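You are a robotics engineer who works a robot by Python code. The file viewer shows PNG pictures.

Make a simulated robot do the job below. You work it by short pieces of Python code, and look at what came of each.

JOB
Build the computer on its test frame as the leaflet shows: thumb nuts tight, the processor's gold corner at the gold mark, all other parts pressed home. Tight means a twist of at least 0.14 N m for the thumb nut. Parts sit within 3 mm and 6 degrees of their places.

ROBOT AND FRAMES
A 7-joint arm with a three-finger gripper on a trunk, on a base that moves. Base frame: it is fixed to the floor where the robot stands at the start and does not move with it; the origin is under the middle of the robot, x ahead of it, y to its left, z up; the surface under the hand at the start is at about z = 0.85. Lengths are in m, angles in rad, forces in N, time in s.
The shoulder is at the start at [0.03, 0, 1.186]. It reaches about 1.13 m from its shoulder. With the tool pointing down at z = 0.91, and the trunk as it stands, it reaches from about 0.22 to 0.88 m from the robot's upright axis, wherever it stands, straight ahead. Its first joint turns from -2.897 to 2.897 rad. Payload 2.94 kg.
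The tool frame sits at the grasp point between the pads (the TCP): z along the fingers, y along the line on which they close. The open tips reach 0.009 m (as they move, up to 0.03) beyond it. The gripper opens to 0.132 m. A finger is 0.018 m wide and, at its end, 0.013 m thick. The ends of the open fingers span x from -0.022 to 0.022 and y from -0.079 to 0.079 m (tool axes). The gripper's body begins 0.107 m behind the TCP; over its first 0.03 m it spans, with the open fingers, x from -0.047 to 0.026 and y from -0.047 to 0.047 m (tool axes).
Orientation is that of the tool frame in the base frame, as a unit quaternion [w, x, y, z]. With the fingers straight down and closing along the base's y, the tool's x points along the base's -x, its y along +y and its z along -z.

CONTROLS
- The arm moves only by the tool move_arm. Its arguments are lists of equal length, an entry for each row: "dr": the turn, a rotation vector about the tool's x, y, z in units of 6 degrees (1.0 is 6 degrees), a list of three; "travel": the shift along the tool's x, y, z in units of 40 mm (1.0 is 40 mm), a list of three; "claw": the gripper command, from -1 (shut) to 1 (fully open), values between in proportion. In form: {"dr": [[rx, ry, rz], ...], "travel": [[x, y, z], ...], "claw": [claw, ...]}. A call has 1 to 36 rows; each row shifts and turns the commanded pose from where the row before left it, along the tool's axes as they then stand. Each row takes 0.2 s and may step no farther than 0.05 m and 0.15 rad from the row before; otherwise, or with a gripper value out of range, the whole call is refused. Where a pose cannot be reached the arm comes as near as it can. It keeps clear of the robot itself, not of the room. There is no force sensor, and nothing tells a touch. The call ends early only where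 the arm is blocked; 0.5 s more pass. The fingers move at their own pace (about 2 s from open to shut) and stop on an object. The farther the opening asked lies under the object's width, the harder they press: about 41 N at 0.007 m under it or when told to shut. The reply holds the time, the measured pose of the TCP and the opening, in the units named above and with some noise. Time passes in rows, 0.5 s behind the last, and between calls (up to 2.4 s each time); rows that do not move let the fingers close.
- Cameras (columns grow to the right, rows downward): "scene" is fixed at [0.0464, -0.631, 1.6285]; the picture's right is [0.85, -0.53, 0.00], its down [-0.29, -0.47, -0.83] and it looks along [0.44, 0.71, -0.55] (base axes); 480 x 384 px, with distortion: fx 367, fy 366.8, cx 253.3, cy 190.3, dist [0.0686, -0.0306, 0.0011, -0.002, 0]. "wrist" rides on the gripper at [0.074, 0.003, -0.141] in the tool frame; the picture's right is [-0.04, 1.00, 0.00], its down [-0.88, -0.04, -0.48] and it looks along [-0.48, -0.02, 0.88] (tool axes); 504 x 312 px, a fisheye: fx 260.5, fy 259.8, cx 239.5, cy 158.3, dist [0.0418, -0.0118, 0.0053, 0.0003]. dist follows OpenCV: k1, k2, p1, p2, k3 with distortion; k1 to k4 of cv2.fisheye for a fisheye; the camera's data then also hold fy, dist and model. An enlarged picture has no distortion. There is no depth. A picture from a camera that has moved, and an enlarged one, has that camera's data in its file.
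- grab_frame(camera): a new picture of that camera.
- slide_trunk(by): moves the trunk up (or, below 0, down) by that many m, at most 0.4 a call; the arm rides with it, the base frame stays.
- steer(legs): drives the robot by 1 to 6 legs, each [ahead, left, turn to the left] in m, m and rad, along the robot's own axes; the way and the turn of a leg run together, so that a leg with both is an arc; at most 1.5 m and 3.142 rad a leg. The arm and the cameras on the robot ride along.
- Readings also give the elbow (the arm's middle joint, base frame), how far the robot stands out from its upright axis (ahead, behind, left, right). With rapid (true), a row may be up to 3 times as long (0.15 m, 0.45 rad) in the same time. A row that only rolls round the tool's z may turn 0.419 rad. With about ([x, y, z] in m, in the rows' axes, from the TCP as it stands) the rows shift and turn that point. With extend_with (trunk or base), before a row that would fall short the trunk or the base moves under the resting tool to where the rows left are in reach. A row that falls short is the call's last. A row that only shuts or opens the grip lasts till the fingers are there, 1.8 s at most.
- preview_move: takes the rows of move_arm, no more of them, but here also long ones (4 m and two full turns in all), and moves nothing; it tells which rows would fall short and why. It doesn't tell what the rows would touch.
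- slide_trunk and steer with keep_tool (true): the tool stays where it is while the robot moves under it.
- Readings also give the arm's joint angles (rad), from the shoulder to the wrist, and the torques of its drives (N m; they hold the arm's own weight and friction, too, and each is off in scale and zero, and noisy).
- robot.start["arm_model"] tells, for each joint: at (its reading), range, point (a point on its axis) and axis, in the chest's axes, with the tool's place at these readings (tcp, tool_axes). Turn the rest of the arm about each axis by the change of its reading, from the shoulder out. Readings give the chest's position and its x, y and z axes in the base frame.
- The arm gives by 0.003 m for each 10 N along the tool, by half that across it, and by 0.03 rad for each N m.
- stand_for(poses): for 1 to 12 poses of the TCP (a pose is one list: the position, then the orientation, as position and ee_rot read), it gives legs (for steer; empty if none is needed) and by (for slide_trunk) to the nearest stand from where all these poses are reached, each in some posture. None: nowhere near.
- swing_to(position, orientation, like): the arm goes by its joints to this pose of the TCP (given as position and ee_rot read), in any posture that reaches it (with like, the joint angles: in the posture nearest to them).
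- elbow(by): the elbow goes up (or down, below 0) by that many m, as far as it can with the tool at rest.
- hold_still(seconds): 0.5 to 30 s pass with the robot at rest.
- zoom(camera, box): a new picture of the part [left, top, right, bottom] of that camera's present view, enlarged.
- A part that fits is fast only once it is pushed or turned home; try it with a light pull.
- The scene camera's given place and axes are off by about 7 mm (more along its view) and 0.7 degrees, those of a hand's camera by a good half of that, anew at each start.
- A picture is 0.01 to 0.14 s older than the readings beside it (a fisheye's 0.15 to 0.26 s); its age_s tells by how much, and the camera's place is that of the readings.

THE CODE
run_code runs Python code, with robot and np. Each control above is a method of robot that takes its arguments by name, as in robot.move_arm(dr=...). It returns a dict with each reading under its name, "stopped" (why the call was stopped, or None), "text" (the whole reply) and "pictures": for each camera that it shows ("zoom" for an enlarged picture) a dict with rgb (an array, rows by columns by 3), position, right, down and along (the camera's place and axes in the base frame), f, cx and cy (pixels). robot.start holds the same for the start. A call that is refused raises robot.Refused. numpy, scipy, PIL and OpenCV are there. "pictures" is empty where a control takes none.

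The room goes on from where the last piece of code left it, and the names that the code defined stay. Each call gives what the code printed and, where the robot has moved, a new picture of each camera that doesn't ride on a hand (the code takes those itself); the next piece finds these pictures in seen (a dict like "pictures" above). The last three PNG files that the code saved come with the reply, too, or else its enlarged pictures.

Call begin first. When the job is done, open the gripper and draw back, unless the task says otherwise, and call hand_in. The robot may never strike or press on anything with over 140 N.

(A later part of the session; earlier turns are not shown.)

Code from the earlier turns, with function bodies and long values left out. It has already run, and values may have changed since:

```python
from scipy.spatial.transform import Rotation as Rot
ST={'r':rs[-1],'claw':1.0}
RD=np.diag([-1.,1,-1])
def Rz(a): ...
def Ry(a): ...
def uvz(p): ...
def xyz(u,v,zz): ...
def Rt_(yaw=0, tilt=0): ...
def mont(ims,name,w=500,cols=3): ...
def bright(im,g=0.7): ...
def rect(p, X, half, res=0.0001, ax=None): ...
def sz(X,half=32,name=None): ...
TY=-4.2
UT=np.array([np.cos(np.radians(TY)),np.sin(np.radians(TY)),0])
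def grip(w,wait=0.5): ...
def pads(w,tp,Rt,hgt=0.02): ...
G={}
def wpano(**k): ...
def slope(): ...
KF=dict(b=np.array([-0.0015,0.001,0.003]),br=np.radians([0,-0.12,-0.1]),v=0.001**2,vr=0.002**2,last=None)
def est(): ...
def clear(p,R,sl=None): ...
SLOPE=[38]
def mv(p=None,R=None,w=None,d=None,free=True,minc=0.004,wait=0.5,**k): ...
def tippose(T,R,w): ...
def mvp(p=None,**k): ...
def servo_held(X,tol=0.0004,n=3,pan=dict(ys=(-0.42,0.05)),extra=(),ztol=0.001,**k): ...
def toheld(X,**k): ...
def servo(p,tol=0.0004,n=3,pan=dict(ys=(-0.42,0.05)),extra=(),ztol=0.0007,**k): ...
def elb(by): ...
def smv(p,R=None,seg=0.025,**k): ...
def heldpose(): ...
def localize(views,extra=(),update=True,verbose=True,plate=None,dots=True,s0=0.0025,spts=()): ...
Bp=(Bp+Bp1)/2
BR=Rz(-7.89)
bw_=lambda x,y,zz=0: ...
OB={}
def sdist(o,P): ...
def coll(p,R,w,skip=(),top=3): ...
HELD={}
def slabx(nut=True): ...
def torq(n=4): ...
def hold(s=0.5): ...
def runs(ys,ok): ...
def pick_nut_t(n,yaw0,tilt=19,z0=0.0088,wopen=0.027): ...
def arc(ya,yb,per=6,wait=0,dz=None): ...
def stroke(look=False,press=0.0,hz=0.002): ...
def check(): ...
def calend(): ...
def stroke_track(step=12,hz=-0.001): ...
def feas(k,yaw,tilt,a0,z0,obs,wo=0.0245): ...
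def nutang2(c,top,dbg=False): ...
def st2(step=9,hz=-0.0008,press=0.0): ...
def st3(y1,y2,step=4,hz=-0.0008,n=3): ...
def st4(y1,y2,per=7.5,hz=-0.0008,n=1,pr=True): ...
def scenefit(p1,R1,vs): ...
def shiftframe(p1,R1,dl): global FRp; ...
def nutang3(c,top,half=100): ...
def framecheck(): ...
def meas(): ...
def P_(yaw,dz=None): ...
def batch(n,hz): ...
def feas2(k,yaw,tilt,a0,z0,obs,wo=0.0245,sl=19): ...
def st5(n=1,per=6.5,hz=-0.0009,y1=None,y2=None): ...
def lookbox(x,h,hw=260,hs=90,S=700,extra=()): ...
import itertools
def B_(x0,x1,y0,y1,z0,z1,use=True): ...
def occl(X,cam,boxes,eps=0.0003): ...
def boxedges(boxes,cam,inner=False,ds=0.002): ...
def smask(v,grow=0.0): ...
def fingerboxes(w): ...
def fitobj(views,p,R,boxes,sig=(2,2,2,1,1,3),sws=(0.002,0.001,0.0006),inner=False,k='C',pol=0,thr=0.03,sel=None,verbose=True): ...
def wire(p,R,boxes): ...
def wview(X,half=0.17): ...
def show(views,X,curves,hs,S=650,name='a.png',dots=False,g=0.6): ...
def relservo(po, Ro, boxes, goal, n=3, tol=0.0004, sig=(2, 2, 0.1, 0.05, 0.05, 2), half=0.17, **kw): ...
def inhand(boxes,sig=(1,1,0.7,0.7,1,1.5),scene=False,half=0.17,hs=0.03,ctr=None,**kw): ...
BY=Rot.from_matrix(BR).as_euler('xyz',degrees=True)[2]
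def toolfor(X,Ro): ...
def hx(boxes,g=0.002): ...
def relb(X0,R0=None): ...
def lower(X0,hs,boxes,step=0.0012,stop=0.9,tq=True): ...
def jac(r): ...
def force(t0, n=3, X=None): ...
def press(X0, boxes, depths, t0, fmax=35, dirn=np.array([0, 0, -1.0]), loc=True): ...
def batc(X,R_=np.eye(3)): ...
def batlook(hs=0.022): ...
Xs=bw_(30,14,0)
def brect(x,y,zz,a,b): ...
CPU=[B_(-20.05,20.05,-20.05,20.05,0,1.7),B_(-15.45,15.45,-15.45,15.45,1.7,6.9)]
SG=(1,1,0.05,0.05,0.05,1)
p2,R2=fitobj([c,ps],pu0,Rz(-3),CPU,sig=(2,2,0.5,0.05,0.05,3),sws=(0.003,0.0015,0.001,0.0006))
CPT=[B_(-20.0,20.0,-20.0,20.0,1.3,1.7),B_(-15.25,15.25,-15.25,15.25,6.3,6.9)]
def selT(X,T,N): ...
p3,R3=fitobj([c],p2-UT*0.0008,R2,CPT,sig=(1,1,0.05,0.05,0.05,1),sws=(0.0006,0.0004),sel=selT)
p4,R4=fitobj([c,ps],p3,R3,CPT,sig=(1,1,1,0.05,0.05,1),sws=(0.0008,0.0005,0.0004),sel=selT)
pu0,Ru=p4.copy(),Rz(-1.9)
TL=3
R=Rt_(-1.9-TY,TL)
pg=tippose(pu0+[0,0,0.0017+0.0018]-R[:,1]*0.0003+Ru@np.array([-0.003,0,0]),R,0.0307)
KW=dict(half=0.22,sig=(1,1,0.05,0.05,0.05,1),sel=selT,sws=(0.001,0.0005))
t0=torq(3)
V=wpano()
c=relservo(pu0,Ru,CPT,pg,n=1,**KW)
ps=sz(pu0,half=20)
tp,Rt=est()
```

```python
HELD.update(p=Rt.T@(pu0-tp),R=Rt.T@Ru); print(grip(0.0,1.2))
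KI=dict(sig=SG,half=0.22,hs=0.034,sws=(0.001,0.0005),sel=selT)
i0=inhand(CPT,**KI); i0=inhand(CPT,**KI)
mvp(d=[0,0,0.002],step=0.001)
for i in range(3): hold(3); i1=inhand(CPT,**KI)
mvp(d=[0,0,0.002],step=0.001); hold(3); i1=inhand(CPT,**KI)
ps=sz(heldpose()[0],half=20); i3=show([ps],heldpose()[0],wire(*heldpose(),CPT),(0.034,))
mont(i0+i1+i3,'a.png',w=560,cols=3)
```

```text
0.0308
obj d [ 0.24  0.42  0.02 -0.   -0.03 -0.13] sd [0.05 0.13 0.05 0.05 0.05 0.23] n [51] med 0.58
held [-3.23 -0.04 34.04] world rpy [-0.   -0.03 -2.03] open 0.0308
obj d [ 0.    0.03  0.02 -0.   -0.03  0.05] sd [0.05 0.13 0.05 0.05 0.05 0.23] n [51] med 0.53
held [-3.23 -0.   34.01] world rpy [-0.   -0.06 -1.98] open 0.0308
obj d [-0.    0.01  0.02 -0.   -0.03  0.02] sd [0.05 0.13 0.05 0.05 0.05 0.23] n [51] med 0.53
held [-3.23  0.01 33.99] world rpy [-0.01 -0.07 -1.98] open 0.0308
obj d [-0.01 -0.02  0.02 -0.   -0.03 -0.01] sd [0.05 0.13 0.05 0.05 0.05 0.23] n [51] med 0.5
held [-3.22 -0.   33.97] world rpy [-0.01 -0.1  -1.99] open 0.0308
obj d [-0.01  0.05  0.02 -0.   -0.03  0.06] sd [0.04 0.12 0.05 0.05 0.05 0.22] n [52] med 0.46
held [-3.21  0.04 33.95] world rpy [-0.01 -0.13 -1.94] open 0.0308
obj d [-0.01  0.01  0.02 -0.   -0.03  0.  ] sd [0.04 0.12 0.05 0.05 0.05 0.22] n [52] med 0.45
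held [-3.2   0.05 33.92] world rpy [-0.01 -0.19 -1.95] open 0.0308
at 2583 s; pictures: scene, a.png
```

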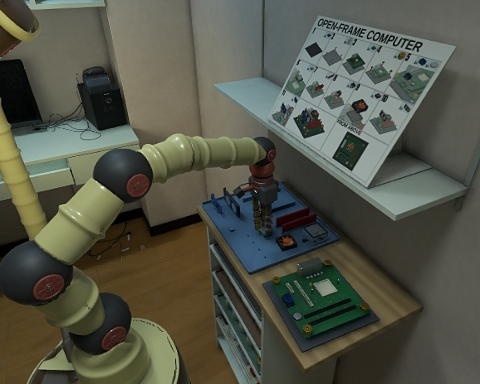

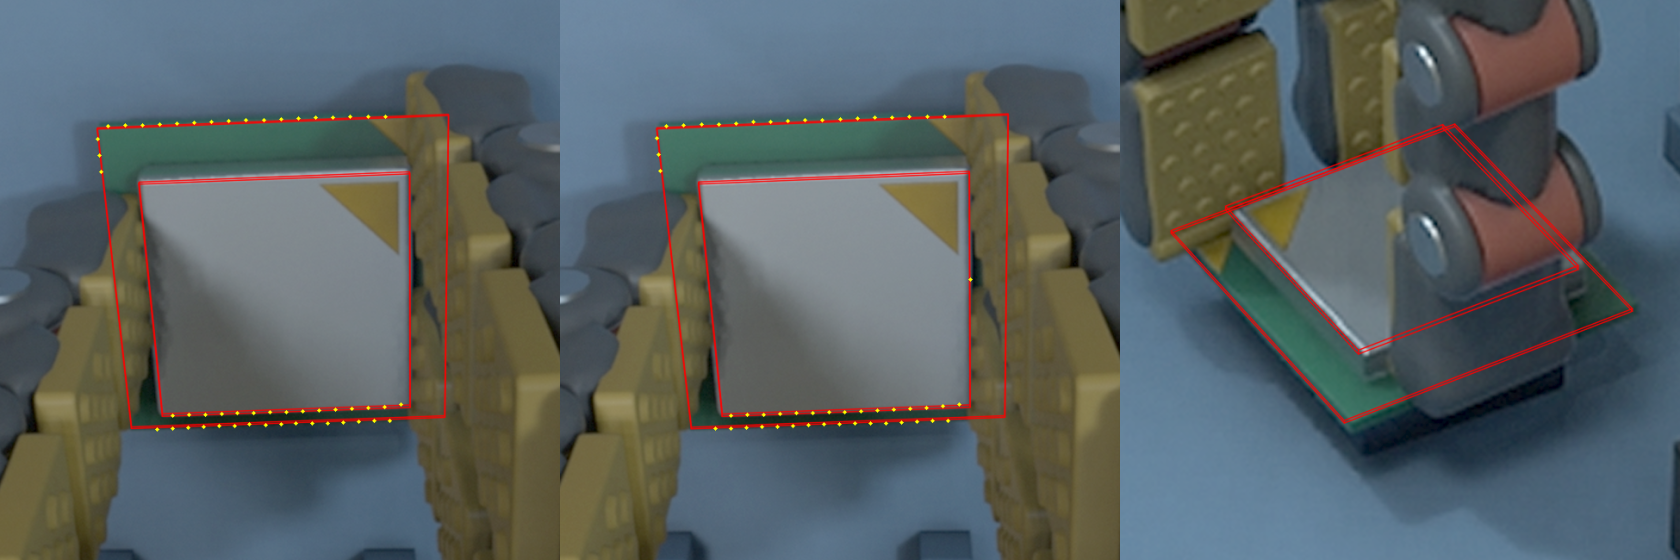

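```python
HELD.update(p=np.array([-0.00323,0.00002,0.03406]),R=Rt.T@Ru)
def tiltR(R0,t): return R0@Ry(-t)     # front (robot side) edge low for t>0
print((tiltR(np.eye(3),5)@np.array([-1,0,0])).round(3), np.degrees(np.arccos(-(toolfor(pu0,tiltR(Ru,4))[1])[2,2])))
def sweep(way,boxes,w,skip=(),n=4,sl=None):
    p0,R0=heldpose(); out=[]
    S=np.vstack([c+h*np.array(list(itertools.product(np.linspace(-1,1,9),np.linspace(-1,1,9),(-1,1)))) for c,h,_ in boxes])
    for X,Ro in way:
        m=[(99,''),(99,''),9]; rv=Rot.from_matrix(R0.T@Ro).as_rotvec(); nn=max(n,int(np.linalg.norm(X-p0)/0.008))
        for f in np.linspace(0,1,nn+1)[1:]:
            Xi=p0+(X-p0)*f; Ri=R0@Rot.from_rotvec(rv*f).as_matrix(); p,R=toolfor(Xi,Ri); P=Xi+S@Ri.T
            m[0]=min(m[0],coll(p,R,w,skip,top=1)[0]); m[1]=min(m[1],min((round(float(sdist(o,P).min())*1000,1),nm) for nm,o in OB.items() if nm not in skip)); m[2]=min(m[2],round(clear(p,R,sl or slope()+3)*1000,1))
        print('fingers',m[0],'part',m[1],'shelf',m[2]); p0,R0=X,Ro
for n_ in('cpu','ihs'): OB.pop(n_,None)
OB['cpuped']=('b',np.r_[pu0[:2],0.8568],Rz(TY),np.array([0.016,0.016,0.0039]))
way=[(pu0+[0,0,0.012],tiltR(Ru,3)),(xyz(0.52,0.16,0.898),tiltR(Ru,3)),(bw_(-45,95,26),tiltR(BR,3)),(bw_(-40,14,26),tiltR(BR,5)),(bw_(30,14,25),tiltR(BR,8)),(bw_(30,14,12),tiltR(BR,5.5))]
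sweep(way,CPU,0.0308)
```

```text
[-0.996  0.    -0.087] 7.317785076540275
fingers (7.4, 'cpuped') part (5.6, 'cpuped') shelf 9
fingers (18.8, 'cpuped') part (16.6, 'cpuped') shelf 9
fingers (19.4, 'nutFL') part (12.7, 'io') shelf 9
fingers (12.1, 'io') part (10.8, 'io') shelf 9
fingers (14.6, 'pinF') part (6.3, 'pinF') shelf 9
fingers (6.6, 'sock') part (5.6, 'sock') shelf 9
at 2583 s; pictures: none, as the robot has not moved
```

```python
def follow(way,step=0.01,seg=0.08):
    for X,Ro in way:
        p,R=toolfor(X,Ro); smv(p,R,seg=seg,step=step,rstep=0.04)
        if abs(ST['r']['opening']-HELD.get('w',ST['r']['opening']))>0.002: raise Exception('grip changed %.4f'%ST['r']['opening'])
HELD['w']=0.0308
follow(way[:1],step=0.003); follow(way[1:4])
KF['v']=0.002**2; KF['vr']=0.003**2; V=servo_held(way[3][0],extra=hx(CPU),n=1)
if slope()>19: elb(-0.03); V=servo_held(way[3][0],extra=hx(CPU),n=1)
follow(way[4:5]); V=servo_held(way[4][0],extra=hx(CPU),n=1); follow(way[5:],step=0.004); V=servo_held(way[5][0],extra=hx(CPU),n=1)
sv=dict(HELD); i0=inhand(CPT,**KI); HELD.update(sv)
c=wview(Xs,0.22); ps=sz(Xs,half=22); SOCK=[brect(30,14,4.3,47,47),brect(30,14,2,41,41)]
i1=show([c,ps],bw_(30,14,8),wire(*heldpose(),CPT[:1])+SOCK,(0.04,0.04)); mont(i0+i1,'a.png',w=560)
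```

```text
slope 18.4 clear 0.0275 dev [ 0.1 -0.5 -0.7]
slope 17.2 clear 0.0537 dev [-0.9 -1.2  1. ]
slope 18.4 clear 0.0706 dev [-1.1 -0.8 -1.3]
slope 18.9 clear 0.0817 dev [-1.1  0.7 -2.2]
loc d [-0.88 -0.13 -0.33 -0.55  0.33  0.66] sd [0.05 0.06 0.06] pts 12 edges 133 med 0.22 vs read [-0.4 -0.4  0.6]
   err [ 1.53 -0.29  1.6 ]
slope 18.1 clear 0.0282 dev [-1.6 -2.1 -0.2]
loc d [ 0.12  0.6  -0.12  0.24 -1.42 -0.23] sd [0.05 0.04 0.06] pts 20 edges 99 med 0.21 vs read [ 0.7  1.3 -0.1]
   err [0.86 0.74 0.24]
slope 19.0 clear 0.0166 dev [ 0.3  0.  -0.5]
loc d [ 0.2   0.86  0.49  0.07 -2.48  0.18] sd [0.04 0.04 0.06] pts 20 edges 70 med 0.3 vs read [-0.   0.9  0.9]
   err [-0.37 -0.88 -0.41]
obj d [ 0.06 -0.08  0.02  0.   -0.02 -0.18] sd [0.04 0.15 0.05 0.05 0.05 0.22] n [49] med 0.37
held [-3.29 -0.06 34.04] world rpy [ 0.16 -5.77 -8.5 ] open 0.0308
at 2601 s; pictures: scene, a.png
```

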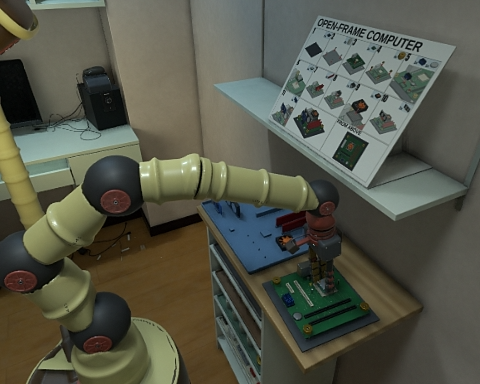

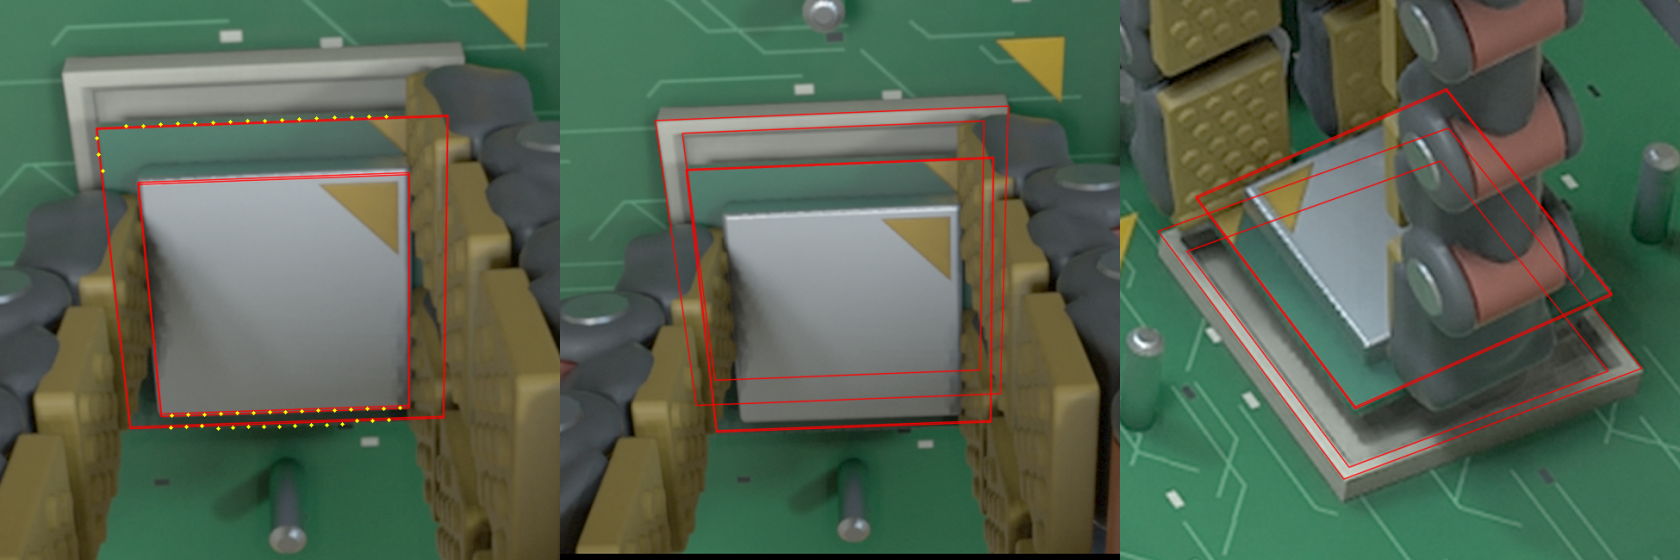

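```python
Ro=tiltR(BR,3.3); X0=bw_(30,14,0)
for h in(0.0075,0.0045): p,R=toolfor(X0+[0,0,h],Ro); print(clear(p,R,slope()+2),coll(p,R,0.0308,top=2))
p,R=toolfor(X0+[0,0,0.0075],Ro); SLOPE[0]=slope()+2; mv(p,R,step=0.002)
V=servo_held(X0+[0,0,0.007],extra=hx(CPU),n=3,tol=0.0003,verbose=False); print(relb(X0)); t0=torq(3)
for i in range(4):
    toheld(X0+[0,0,0.0052 if i==0 else 0.0046],step=0.0007,free=False); V=servo_held(X0+[0,0,0.0046],extra=hx(CPU),n=1,verbose=False); d,a=relb(X0); F=force(t0,2); print(d,a,F.round(1),ST['r']['opening'])
    if (d[2]<4.95 and np.abs(d[:2]).max()<0.35) or F[2]>3: break
c=wview(Xs,0.22); ps=sz(Xs,half=22); i1=show([c,ps],bw_(30,14,5),wire(*heldpose(),CPT[:1])+SOCK[:1],(0.034,0.036),S=750)
```

```text
0.006723725338394243 [(3.1, 'sock'), (7.3, 'board')]
0.008038385912305726 [(0.1, 'sock'), (4.3, 'board')]
   err [-0.48  0.58 -0.15]
   err [-0.47  0.58 -0.15]
   err [-0.03  0.11  0.12]
(array([ 0.05, -0.09,  6.88]), array([-0.02, -3.43,  0.05]))
   err [ 0.35 -0.18 -0.81]
[-0.37  0.13  5.41] [-0.03 -3.44  0.03] [-0.  -0.1 -0.4] 0.0308
   err [ 0.54  0.09 -0.35]
[-0.51 -0.16  4.95] [-0.04 -3.46  0.06] [ 0.8 -0.2  0.3] 0.0308
   err [-0.38  0.1   0.21]
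[ 0.4  -0.04  4.39] [-0.02 -3.44  0.  ] [-0.1  0.2 -0.2] 0.0308
   err [ 0.11 -0.45  0.04]
[-0.17  0.43  4.56] [-0.08 -3.47  0.07] [ 0.8 -1.5 -0.6] 0.0308
at 2617 s; pictures: scene, a.png
```

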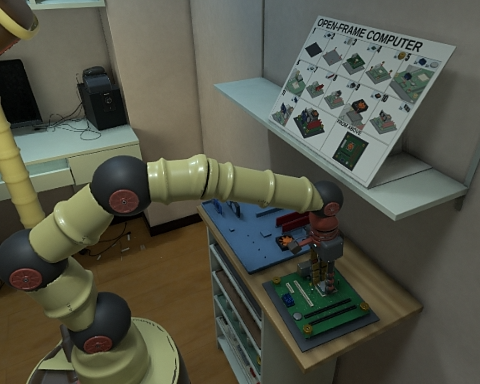

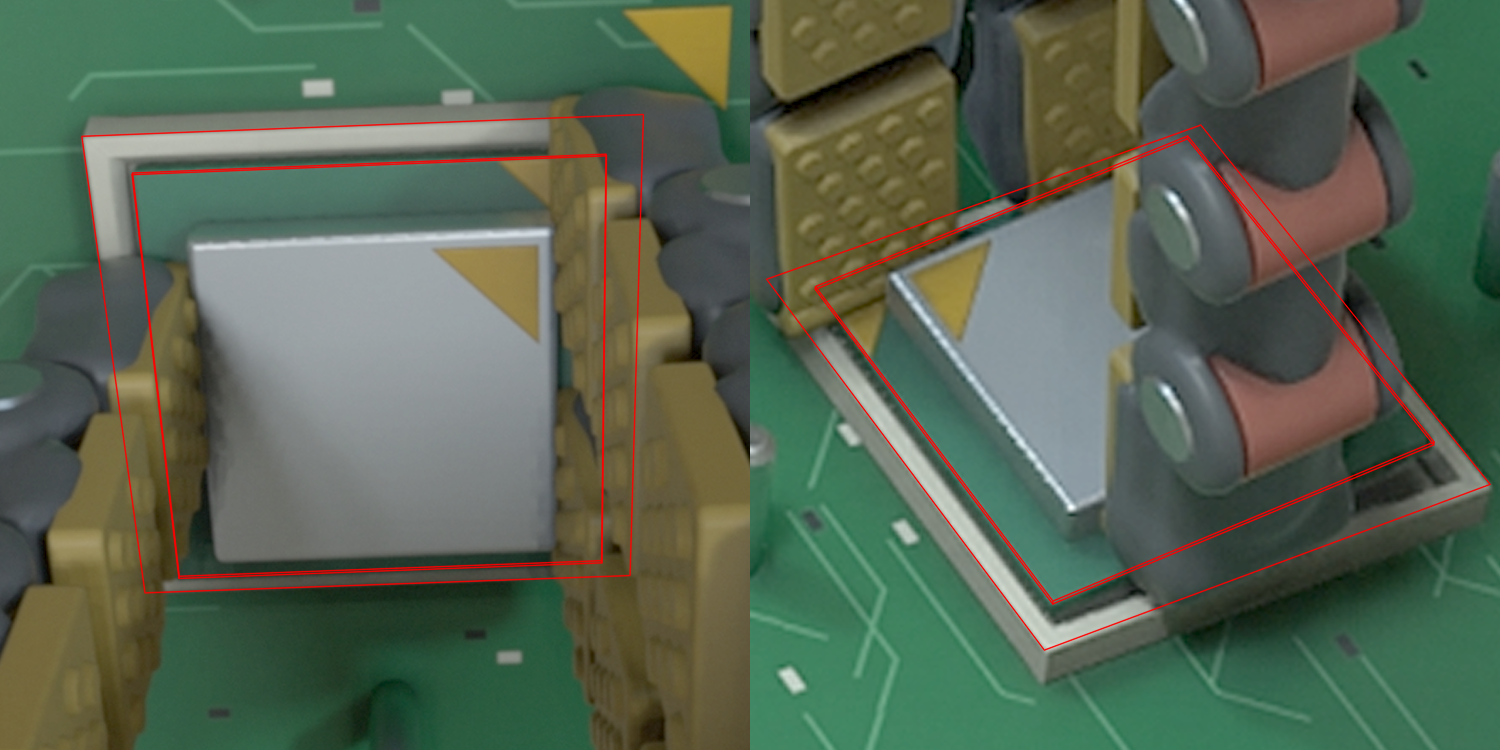

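```python
for i in range(3):
    d,a=relb(X0); e=np.array([0,0,4.3])-d
    mvp(d=BR@e*0.6e-3,step=0.0005,free=False); V=servo_held(X0+[0,0,0.0043],extra=hx(CPU),n=1,verbose=False); d,a=relb(X0); F=force(t0,2); print(d,a,F.round(1),ST['r']['opening'])
    if np.abs(d[:2]).max()<0.33 or F[2]>3: break
print(grip(0.037,1.0)); HELD.clear()
R=Rt_(BY-TY,10); smv(tippose(bw_(26,14,22),R,0.037),R,step=0.004); grip(0.06,0.5)
KF['v']=0.0015**2; KF['vr']=0.003**2; V=wpano(); localize(V,slabx(False))
c=wview(Xs,0.22); ps=sz(Xs,half=22); p4,R4=fitobj([c,ps],bw_(30,14,2),BR,CPT,sig=(1,1,1,1,1,1),sws=(0.001,0.0005,0.0004),sel=selT); print((p4-Bp)@BR*1000)
show([c,ps],bw_(30,14,5),wire(p4,R4,CPT),(0.04,0.04),S=750);
```

```text
err [ 0.1  -0.36  0.04]
[-0.15  0.35  4.26] [-0.06 -3.48  0.08] [1.8 0.6 0.3] 0.0308
   err [ 0.08 -0.44 -0.08]
[-0.14  0.43  4.38] [-0.07 -3.48  0.06] [-0.2 -0.8 -0.2] 0.0308
   err [-0.4   0.3  -0.41]
[ 0.45 -0.24  4.71] [-0.04 -3.47  0.04] [-0.2  0.   0.1] 0.0308
0.0368
slope 18.6 clear 0.0208 dev [-1.  -0.2 -1.3]
loc d [-0.21  0.34 -0.15  2.64  2.76  2.25] sd [0.05 0.04 0.06] pts 21 edges 116 med 0.23 vs read [0.8 0.1 0.8]
obj d [ 0.2   0.29 -0.79  0.34 -2.56 -0.05] sd [0.06 0.03 0.08 0.21 0.19 0.12] n [90, 56] med 0.52
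[30.2045 14.2871  1.2058]
at 2628 s; pictures: scene, a.png
```

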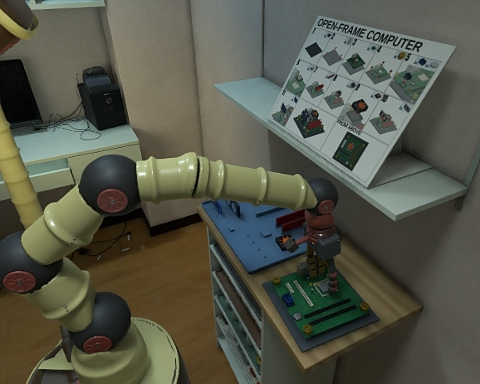

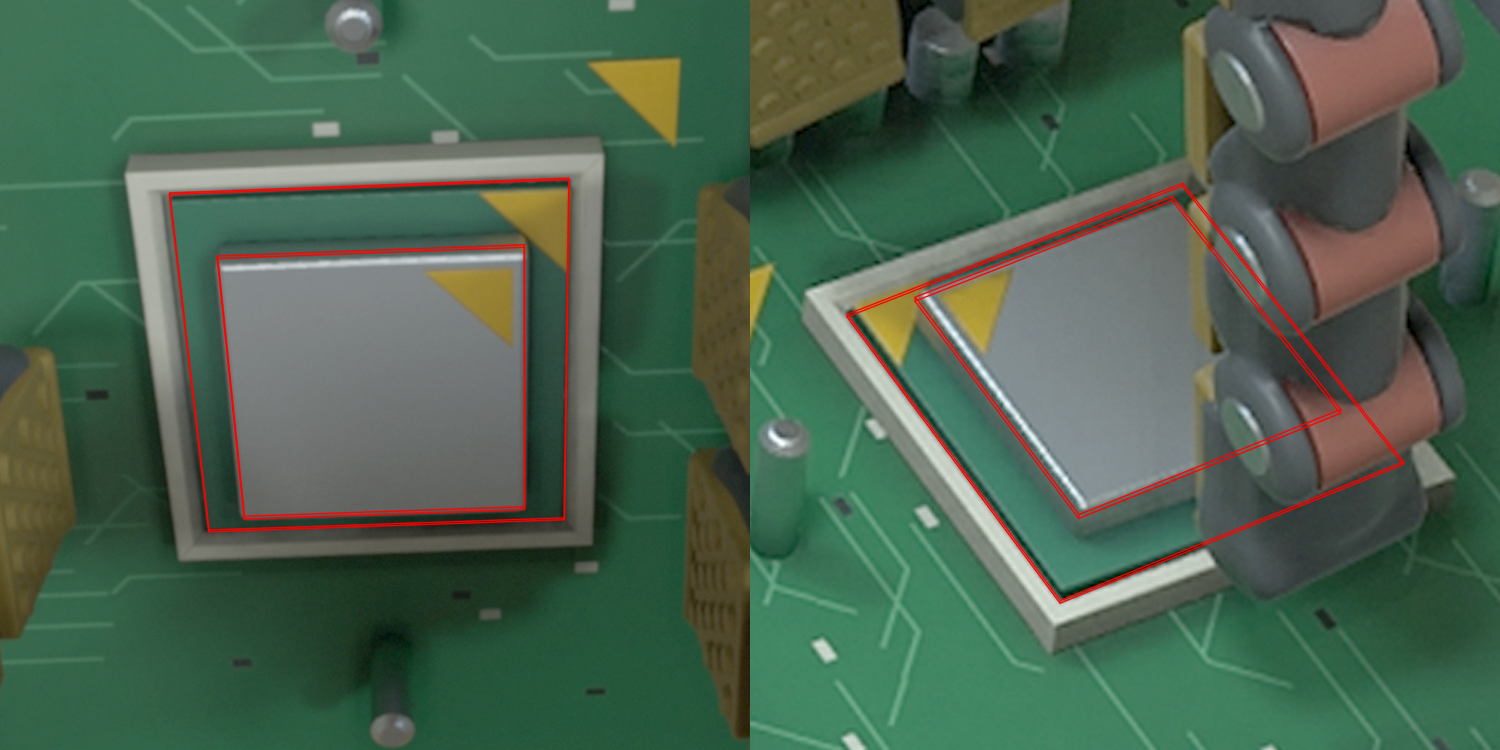

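```python
R=Rt_(BY-TY,8); smv(tippose(bw_(-15,14,45),R,0.09),R,step=0.01,w=0.09); grip(0.09,0.5)
KF['v']=0.0015**2; KF['vr']=0.003**2; V=wpano(); localize(V,slabx(False))
def cpufit():
    c=wview(Xs,0.2); ps=sz(Xs,half=20)
    selI=lambda X,T,N:selT(X,T,N)
    p4,R4=fitobj([c,ps],bw_(30.3,14,2.3),BR,CPT[1:],sig=(1,1,1,1,1,1),sws=(0.001,0.0005,0.0004),inner=True); print((p4-Bp)@BR*1000)
    return show([c,ps],bw_(30,14,5),wire(p4,R4,CPT),(0.032,0.034),S=750)+show([c,ps],bw_(30,14,5),[],(0.032,0.034),S=750)
ims=cpufit(); mont(ims,'a.png',w=700,cols=2)
```

```text
slope 17.9 clear 0.0503 dev [-1.6 -0.2 -0.3]
loc d [-0.63  0.43 -0.04 -2.8   0.14 -5.24] sd [0.05 0.05 0.05] pts 30 edges 117 med 0.19 vs read [0.3 0.5 0.1]
obj d [-0.32  0.18  0.08  0.52 -0.92 -0.35] sd [0.16 0.07 0.19 0.49 0.26 0.26] n [74, 15] med 0.67
[29.976  14.1833  2.3772]
at 2631 s; pictures: scene, a.png
```

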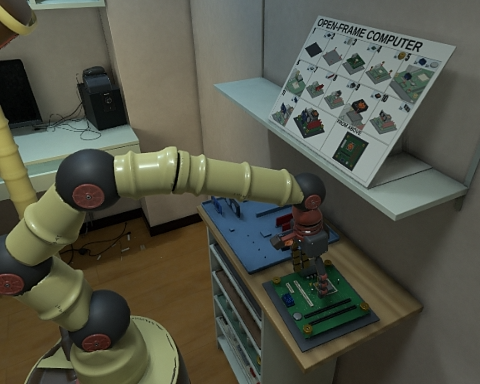

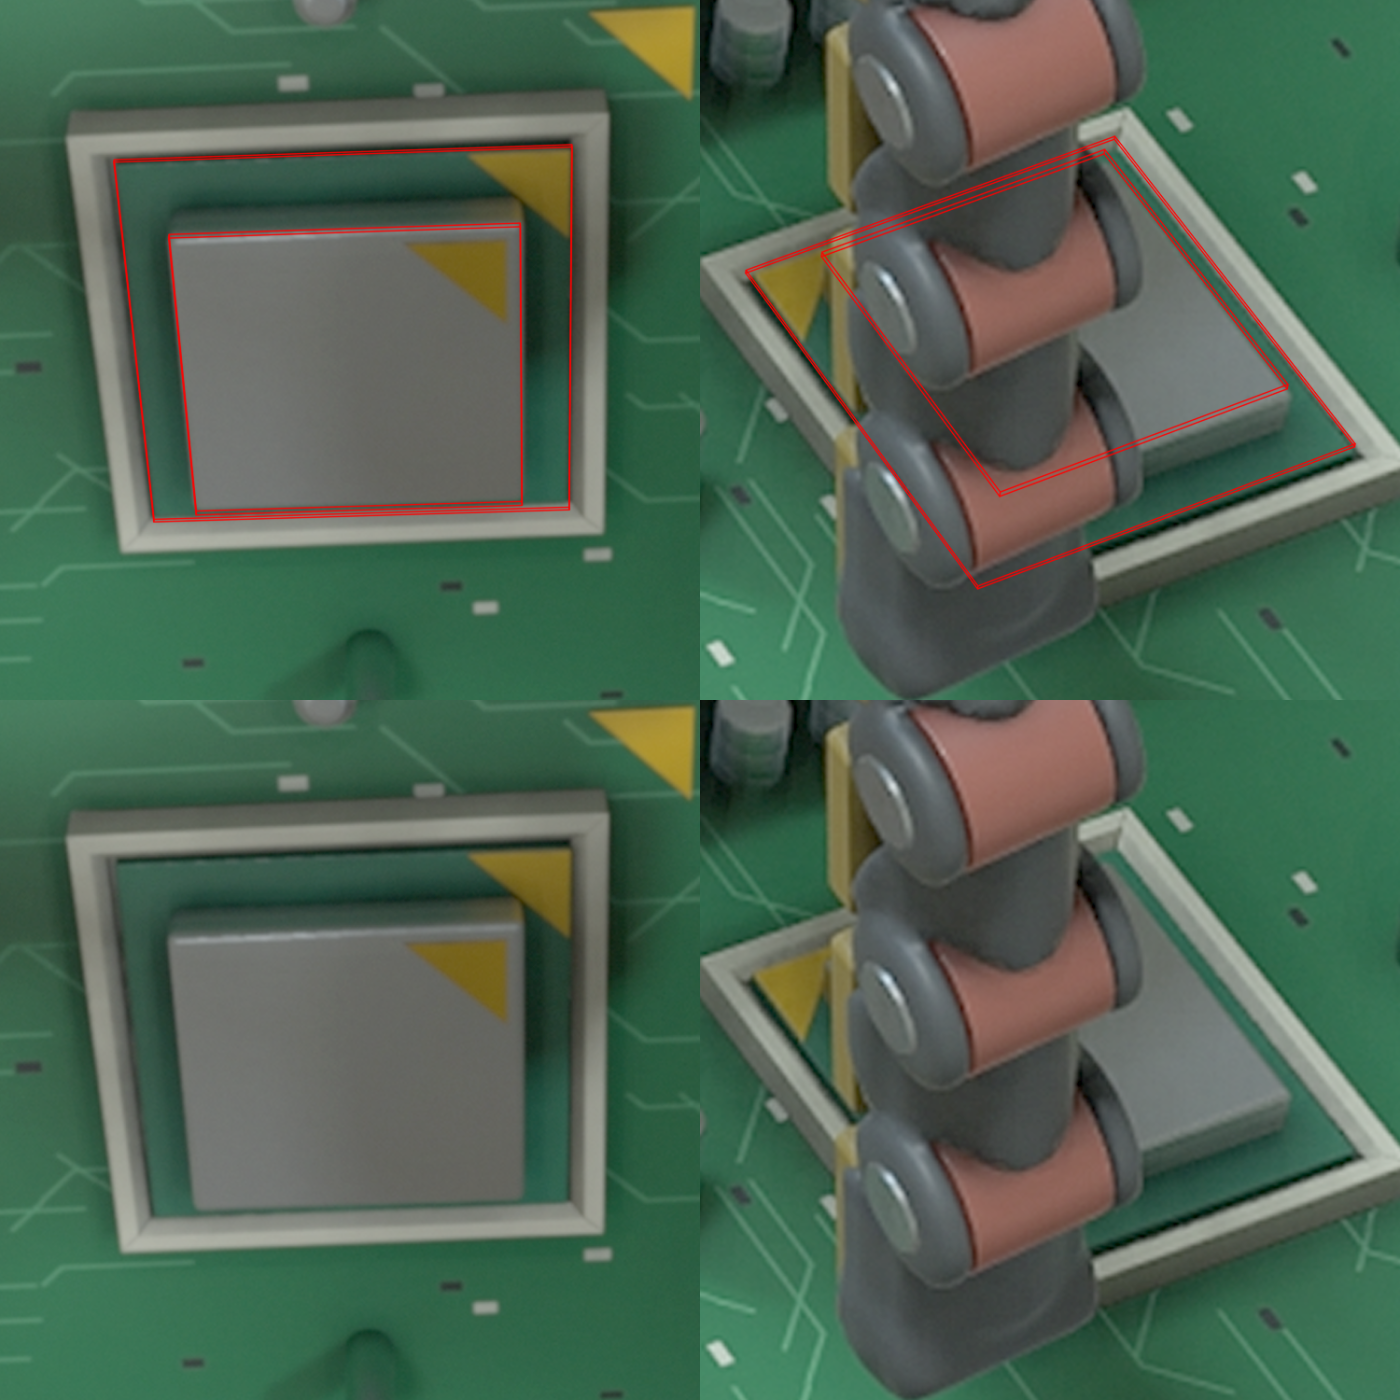

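```python
OB['cpu']=('b',bw_(30,14,4.5),BR.copy(),np.array([0.0155,0.0155,0.0046]))
R=Rt_(BY-TY,8.5); pp=tippose(bw_(33,7,9.1+0.5+18.5*np.tan(np.radians(8.5))),R,0.0); print(coll(pp,R,0.0,top=4),clear(pp+[0,0,0.012],R,slope()+2))
grip(0.0,0.5); smv(pp+[0,0,0.012],R,step=0.008); mvp(pp+[0,0,0.003],step=0.003)
V=servo(pp+[0,0,0.003],n=2,extra=slabx(False),tol=0.0008); t0=torq(4); mvp(pp,step=0.001,free=False)
dn=press(bw_(33,7,9.1),None,[0.001,0.0025,0.004],t0,fmax=9)
mvp(d=[0,0,dn+0.003],step=0.002,free=False)
R=Rt_(BY-TY,10); smv(tippose(bw_(28,10,30),R,0.0),R,step=0.005)
R=Rt_(BY-TY,6); smv(tippose(bw_(-25,-10,55),R,0.1),R,step=0.01); grip(0.1,0.5)
KF['v']=0.0015**2; KF['vr']=0.003**2; V=wpano(); localize(V,slabx(False)); framecheck()
ims=cpufit(); mont(ims[2:],'a.png',w=700,cols=2)
```

```text
[(-0.1, 'cpu'), (3.9, 'sock'), (8.4, 'board'), (13.6, 'pinB')] 0.006374325356651361
slope 19.2 clear 0.006 dev [ 0.6 -1.2  0.5]
loc d [0.41 0.16 0.09 2.61 0.86 1.1 ] sd [0.04 0.03 0.06] pts 20 edges 96 med 0.27 vs read [-0.2  0.3  0.2]
   err [-0.71 -0.07 -0.02]
d 1.0 F [-0.1  0.2  0.7] [-0.25  0.81  2.64] 0.0
d 2.5 F [0.4 0.7 2.8] [-0.33  0.72  2.6 ] 0.0
d 4.0 F [-1.9 -1.6  6.7] [-0.3   0.78  2.5 ] 0.0
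slope 19.1 clear 0.0175 dev [0.8 0.7 0.9]
slope 17.0 clear 0.0513 dev [-0.1  1.2 -0.6]
loc d [-1.29 -0.24  0.66  1.25 -1.19  2.55] sd [0.05 0.06 0.05] pts 31 edges 139 med 0.16 vs read [0.4 0.7 0.8]
scene shift [ 0.04  -0.17  -0.043] n 69 med 0.39
obj d [-0.83 -0.11  1.11 -0.27 -1.51 -0.32] sd [0.13 0.06 0.18 0.43 0.22 0.2 ] n [90, 21] med 0.52
[29.4735 13.8859  3.4137]
at 2659 s; pictures: scene, a.png
```

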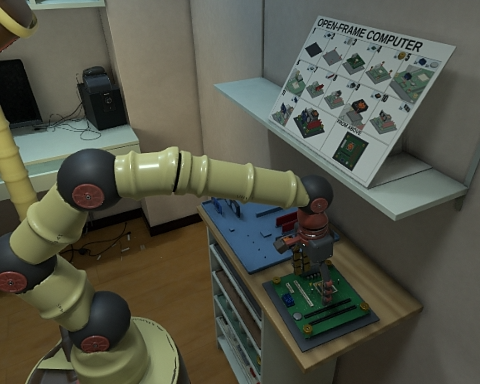

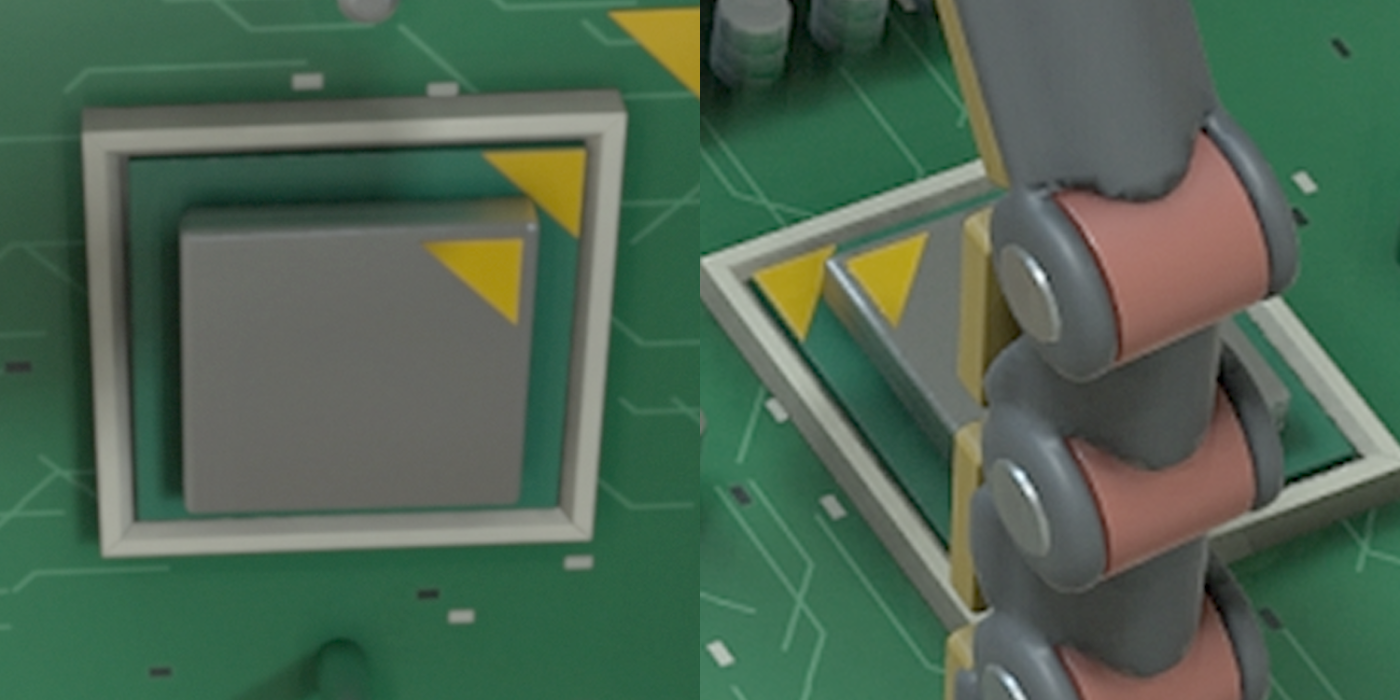

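```python
R=Rt_(BY-TY,6); smv(tippose(bw_(-10,-56,50),R,0.1),R,step=0.02); V=wpano(); localize(V,slabx(False))
ax=(BR[:,0],BR[:,1]); c=wview(bw_(-55,-56,6),0.2); im1=rect(c,bw_(-55,-56,6),(0.02,0.02),5e-5,ax); c=wview(bw_(0,-56,6),0.2); im2=rect(c,bw_(0,-56,6),(0.02,0.02),5e-5,ax)
ps=sz(bw_(-55,-56,3),half=16); i3=show([ps],bw_(-55,-56,3),[],(0.03,))
Xa=xyz(0.6687,0.1707,0.875); pa=sz(Xa-UT*0.04,half=20); pb=sz(Xa+UT*0.03,half=20)
mont([bright(im1,0.5),bright(im2,0.5)]+i3+[bright(pa['rgb']),bright(pb['rgb'])],'a.png',w=560)
print(OB['ramA'],OB['ramB'],OB['hs'],[ (n,uvz(OB[n][1]).round(4),OB[n][3]) for n in('tp0','tp1','tp2','tp3') if len(OB[n])==4])
```

```text
slope 18.3 clear 0.0399 dev [-1.2  1.1 -2.3]
loc d [-0.55 -0.21 -0.97  0.64 -0.91  1.93] sd [0.05 0.05 0.06] pts 26 edges 107 med 0.14 vs read [ 0.2 -0.8  0.4]
('b', array([0.6779, 0.1013, 0.8715]), array([[ 0.9974,  0.0719,  0.    ],
       [-0.0719,  0.9974, -0.    ],
       [-0.    ,  0.    ,  1.    ]]), array([0.0658, 0.0032, 0.0185])) ('b', array([0.681 , 0.1413, 0.8718]), array([[ 0.9974,  0.0719,  0.    ],
       [-0.0719,  0.9974, -0.    ],
       [-0.    ,  0.    ,  1.    ]]), array([0.0652, 0.0029, 0.0185])) ('b', array([0.6925, 0.0381, 0.8682]), array([[ 0.9975,  0.0703,  0.    ],
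       [-0.0703,  0.9975, -0.    ],
       [-0.    ,  0.    ,  1.    ]]), array([0.0307, 0.029 , 0.015 ])) [('tp0', array([0.4983, 0.0819, 0.856 ]), 0.003), ('tp1', array([0.4979, 0.1198, 0.856 ]), 0.003), ('tp2', array([0.4979, 0.158 , 0.856 ]), 0.003), ('tp3', array([0.4982, 0.1959, 0.856 ]), 0.003)]
at 2661 s; pictures: scene, a.png
```

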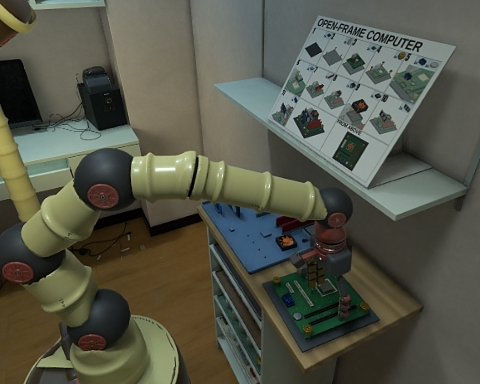

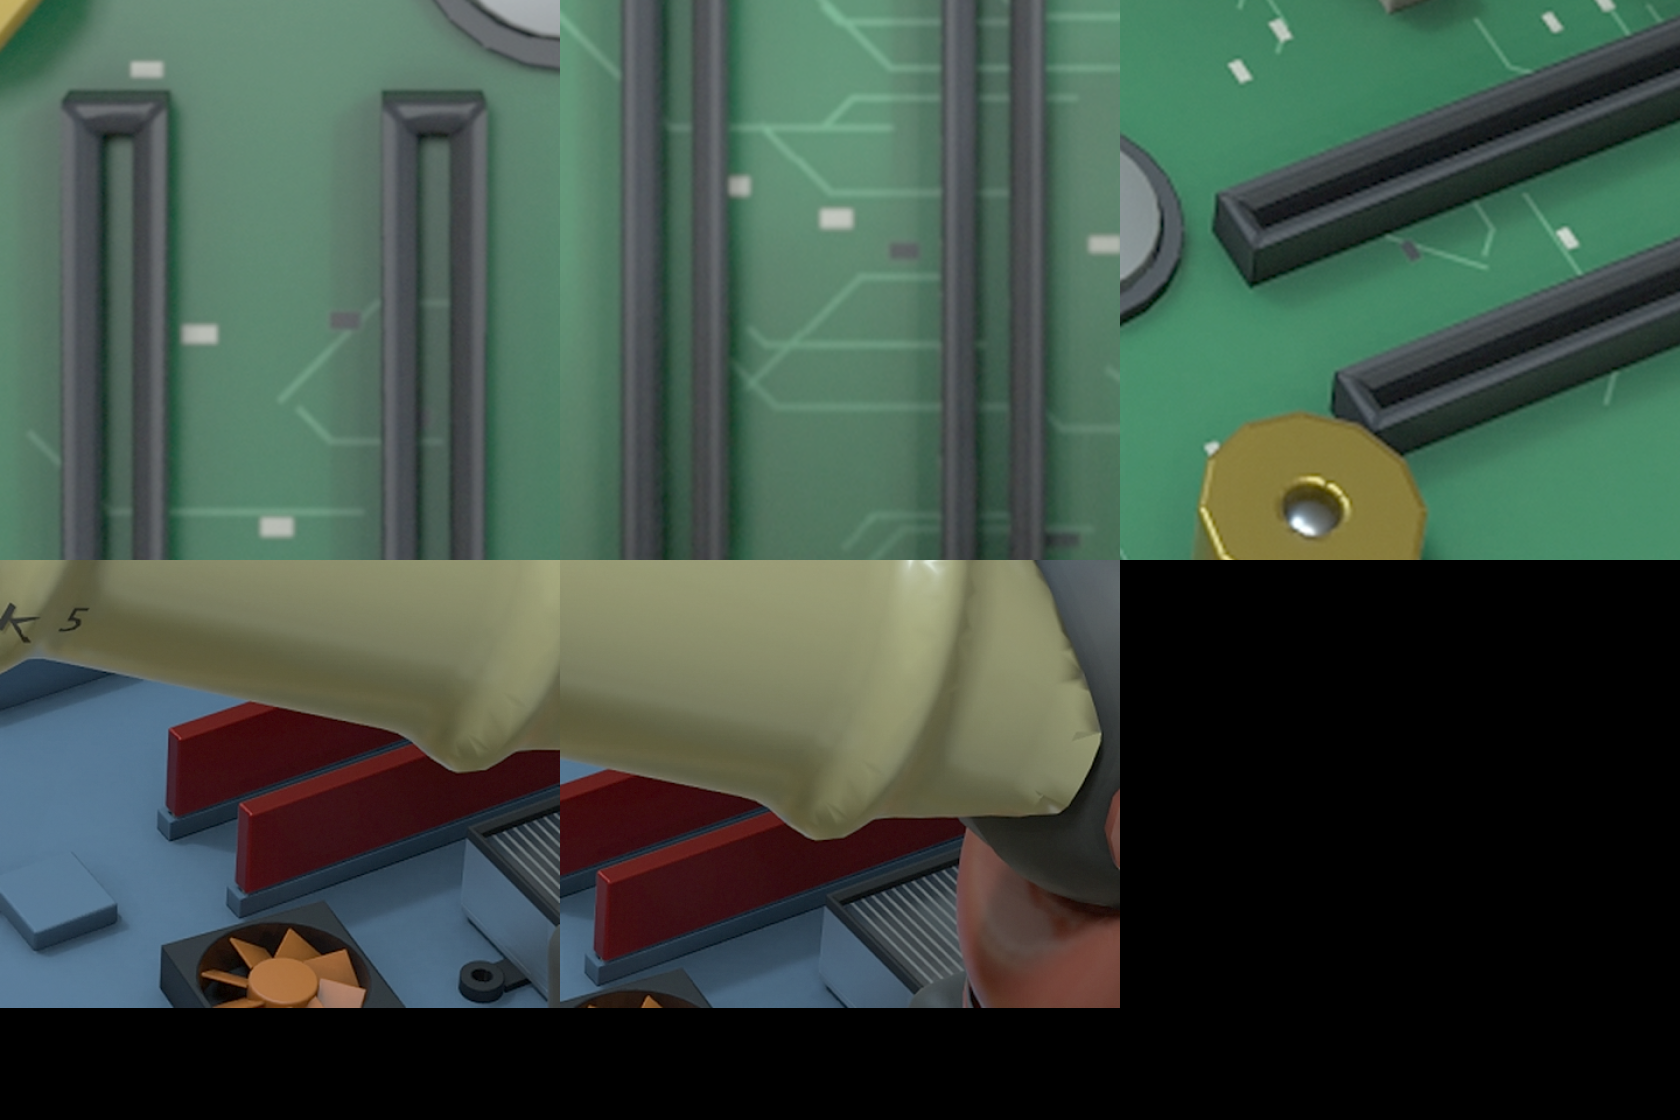

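```python
grip(0.05,0)
smv(tippose(bw_(-40,30,70),Rt_(0,10),0.05),Rt_(0,10),seg=0.1)
smv(tippose(xyz(0.53,0.15,0.925),Rt_(0,15),0.05),Rt_(0,15),seg=0.15)
R=Rt_(0,25); smv(tippose(xyz(0.615,0.1907,0.915),R,0.05),R,seg=0.05)
if slope()>19: elb(-0.03)
KF['v']=0.002**2; KF['vr']=0.003**2; V=wpano(); localize(V,slabx(False))
RAM=[B_(-65,65,-3,3,7,36),B_(-65,65,-0.8,0.8,0,7,False)]
pA=np.r_[G['ramA'][:2],0.854]; pB=np.r_[G['ramB'][:2],0.854]
pa=sz(pB-UT*0.04+[0,0,0.02],half=18); pb=sz(pB+UT*0.04+[0,0,0.02],half=18)
W=wire(pA,Rz(TY),RAM)+wire(pB,Rz(TY),RAM)
ims=show([V],pB+[0,0,0.02],W,(0.075,))+show([pa],pB-UT*0.05+[0,0,0.015],W,(0.04,))+show([pb],pB+UT*0.045+[0,0,0.02],W,(0.04,)); mont(ims,'a.png',w=600)
```

```text
slope 15.8 clear 0.0698 dev [ 1.8 -0.4  3.6]
!! reading off by [2.3 2.2 5.4]
slope 18.3 clear 0.0753 dev [2.3 2.2 5.4]
slope 20.1 clear 0.0477 dev [1.4 0.3 1.8]
slope 16.9 [-0.311, -0.449, 1.201, 1.112, -0.206, 0.874, 0.489] None
loc d [-0.48  0.49  0.36 -0.37  1.   -0.66] sd [0.25 0.19 0.35] pts 0 edges 35 med 0.11 vs read [-0.7  0.5  0.2]
at 2672 s; pictures: scene, a.png
```

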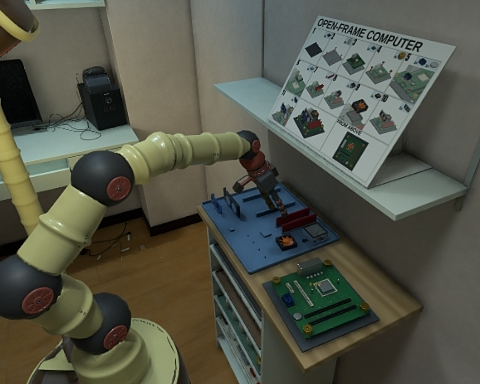

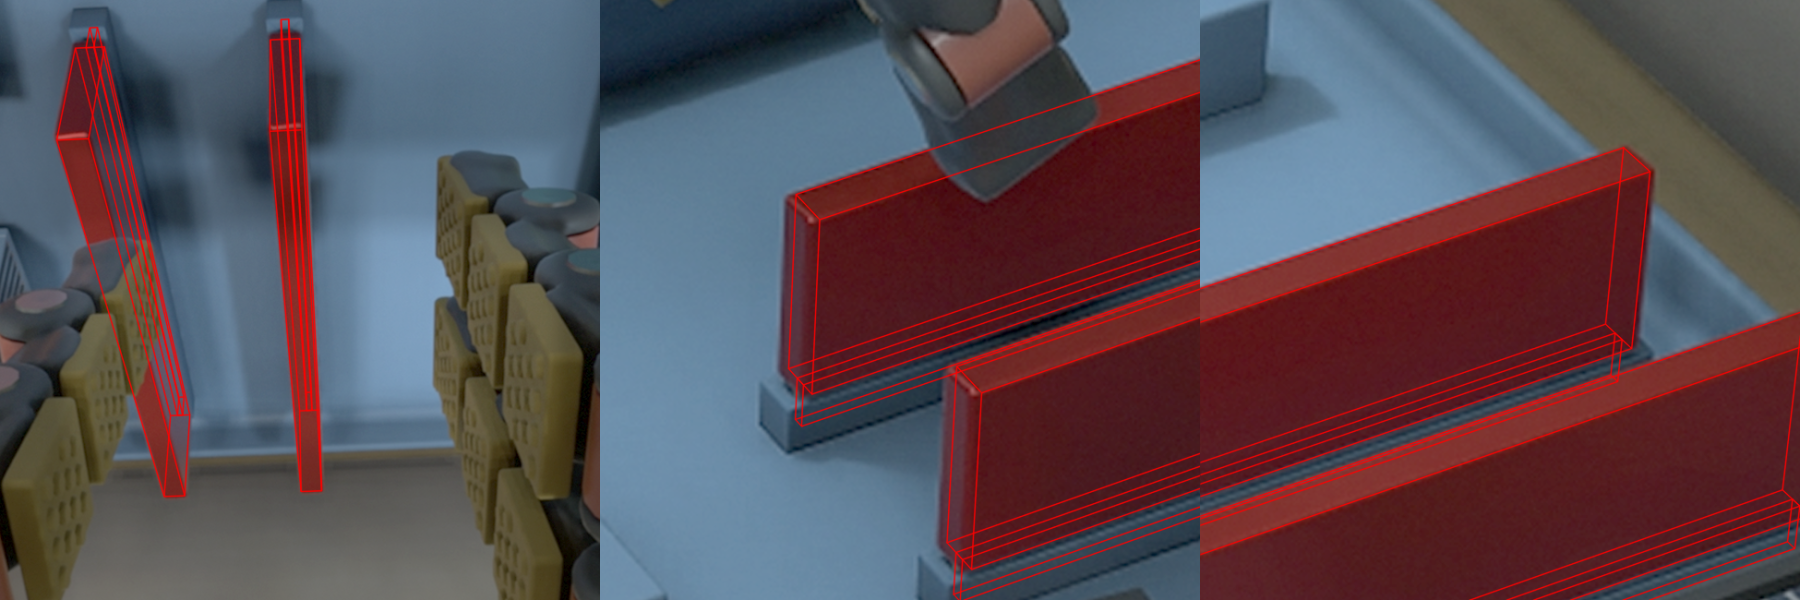

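```python
RAM=[B_(-65.6,65.6,-3,3,6.3,36),B_(-65,65,-0.8,0.8,0,6.3,False)]
pB,RB=fitobj([V,pa,pb],pB,Rz(TY),RAM,sig=(1,1,1,0.3,0.1,0.5),sws=(0.001,0.0006),sel=lambda X,T,N:X[:,2]>0.008); print(uvz(pB))
pA,RA=fitobj([V,pa],pA,Rz(TY),RAM,sig=(1,1,1,0.3,0.1,0.5),sws=(0.001,0.0006),sel=lambda X,T,N:X[:,2]>0.008); print(uvz(pA))
def ramgrasp(po,Ro,w=0.006,t=25,depth=0.012):
    R=Ro@Ry(-t)@RD; return tippose(po+Ro@np.array([0,0,0.036-depth])-R[:,1]*0.0002,R,w),R
pg,R=ramgrasp(pB,RB); 
for d in([0,0,0],[-0.03,0,0.012],[-0.05,0,0.027],[0,0,0.012]): print(coll(pg+RB@np.array(d),R,0.018,top=3),round(clear(pg+RB@np.array(d),R,20),4))
mv(pg+RB@np.array([-0.05,0,0.03]),R,w=0.018,step=0.008); grip(0.018,0.5); V=servo(pg+RB@np.array([-0.05,0,0.03]),n=1,pan={},extra=slabx(False))
mvp(pg+RB@np.array([-0.025,0,0.01]),step=0.008); V=servo(pg+RB@np.array([-0.025,0,0.01]),n=1,pan={},extra=slabx(False))
mvp(pg,step=0.006); V=servo(pg,n=2,pan={},extra=slabx(False),ztol=0.001)
ps=sz(pB+[0,0,0.025],half=24); tp,Rt=est(); show([V,ps],pB+[0,0,0.022],wire(pB,RB,RAM)+pads(0.018,tp,Rt),(0.08,0.06),S=750);
```

```text
obj d [ 0.27 -0.03  0.29  0.01  0.17  0.14] sd [0.08 0.08 0.05 0.15 0.06 0.03] n [52, 17, 33] med 0.24
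[0.6691 0.1907 0.8543]
obj d [-0.88  0.37  0.59  0.25 -0.02  0.25] sd [0.06 0.08 0.07 0.16 0.07 0.03] n [39, 30] med 0.42
[0.6678 0.1511 0.8546]
[(5.8, 'ramB'), (7.3, 'ramA'), (14.0, 'trayfloor')] 0.0227
[(5.8, 'ramB'), (13.6, 'ramA'), (26.1, 'trayfloor')] 0.0352
[(7.6, 'ramB'), (16.6, 'ramA'), (41.2, 'trayfloor')] 0.0467
[(5.8, 'ramB'), (13.6, 'ramA'), (26.0, 'trayfloor')] 0.0128
loc d [-0.3  -0.48 -0.16 -0.66  1.03  0.96] sd [0.19 0.12 0.23] pts 0 edges 32 med 0.11 vs read [0.9 0.5 1. ]
   err [0.73 0.84 0.63]
loc d [-0.26 -0.57  0.54 -0.49  0.55  0.29] sd [0.18 0.08 0.22] pts 0 edges 27 med 0.16 vs read [-0.5  0.2  1.4]
   err [ 0.1   1.05 -0.03]
loc d [ 0.56  0.73  0.74 -0.48  0.52  0.34] sd [0.17 0.07 0.21] pts 0 edges 26 med 0.28 vs read [-0.1  0.6  0.7]
   err [-0.87 -0.8  -0.75]
loc d [-0.03  0.44 -0.02 -0.32  0.52  0.18] sd [0.17 0.07 0.21] pts 0 edges 26 med 0.14 vs read [0.7 0.3 1.3]
   err [-0.   -0.58  0.09]
at 2679 s; pictures: scene, a.png
```

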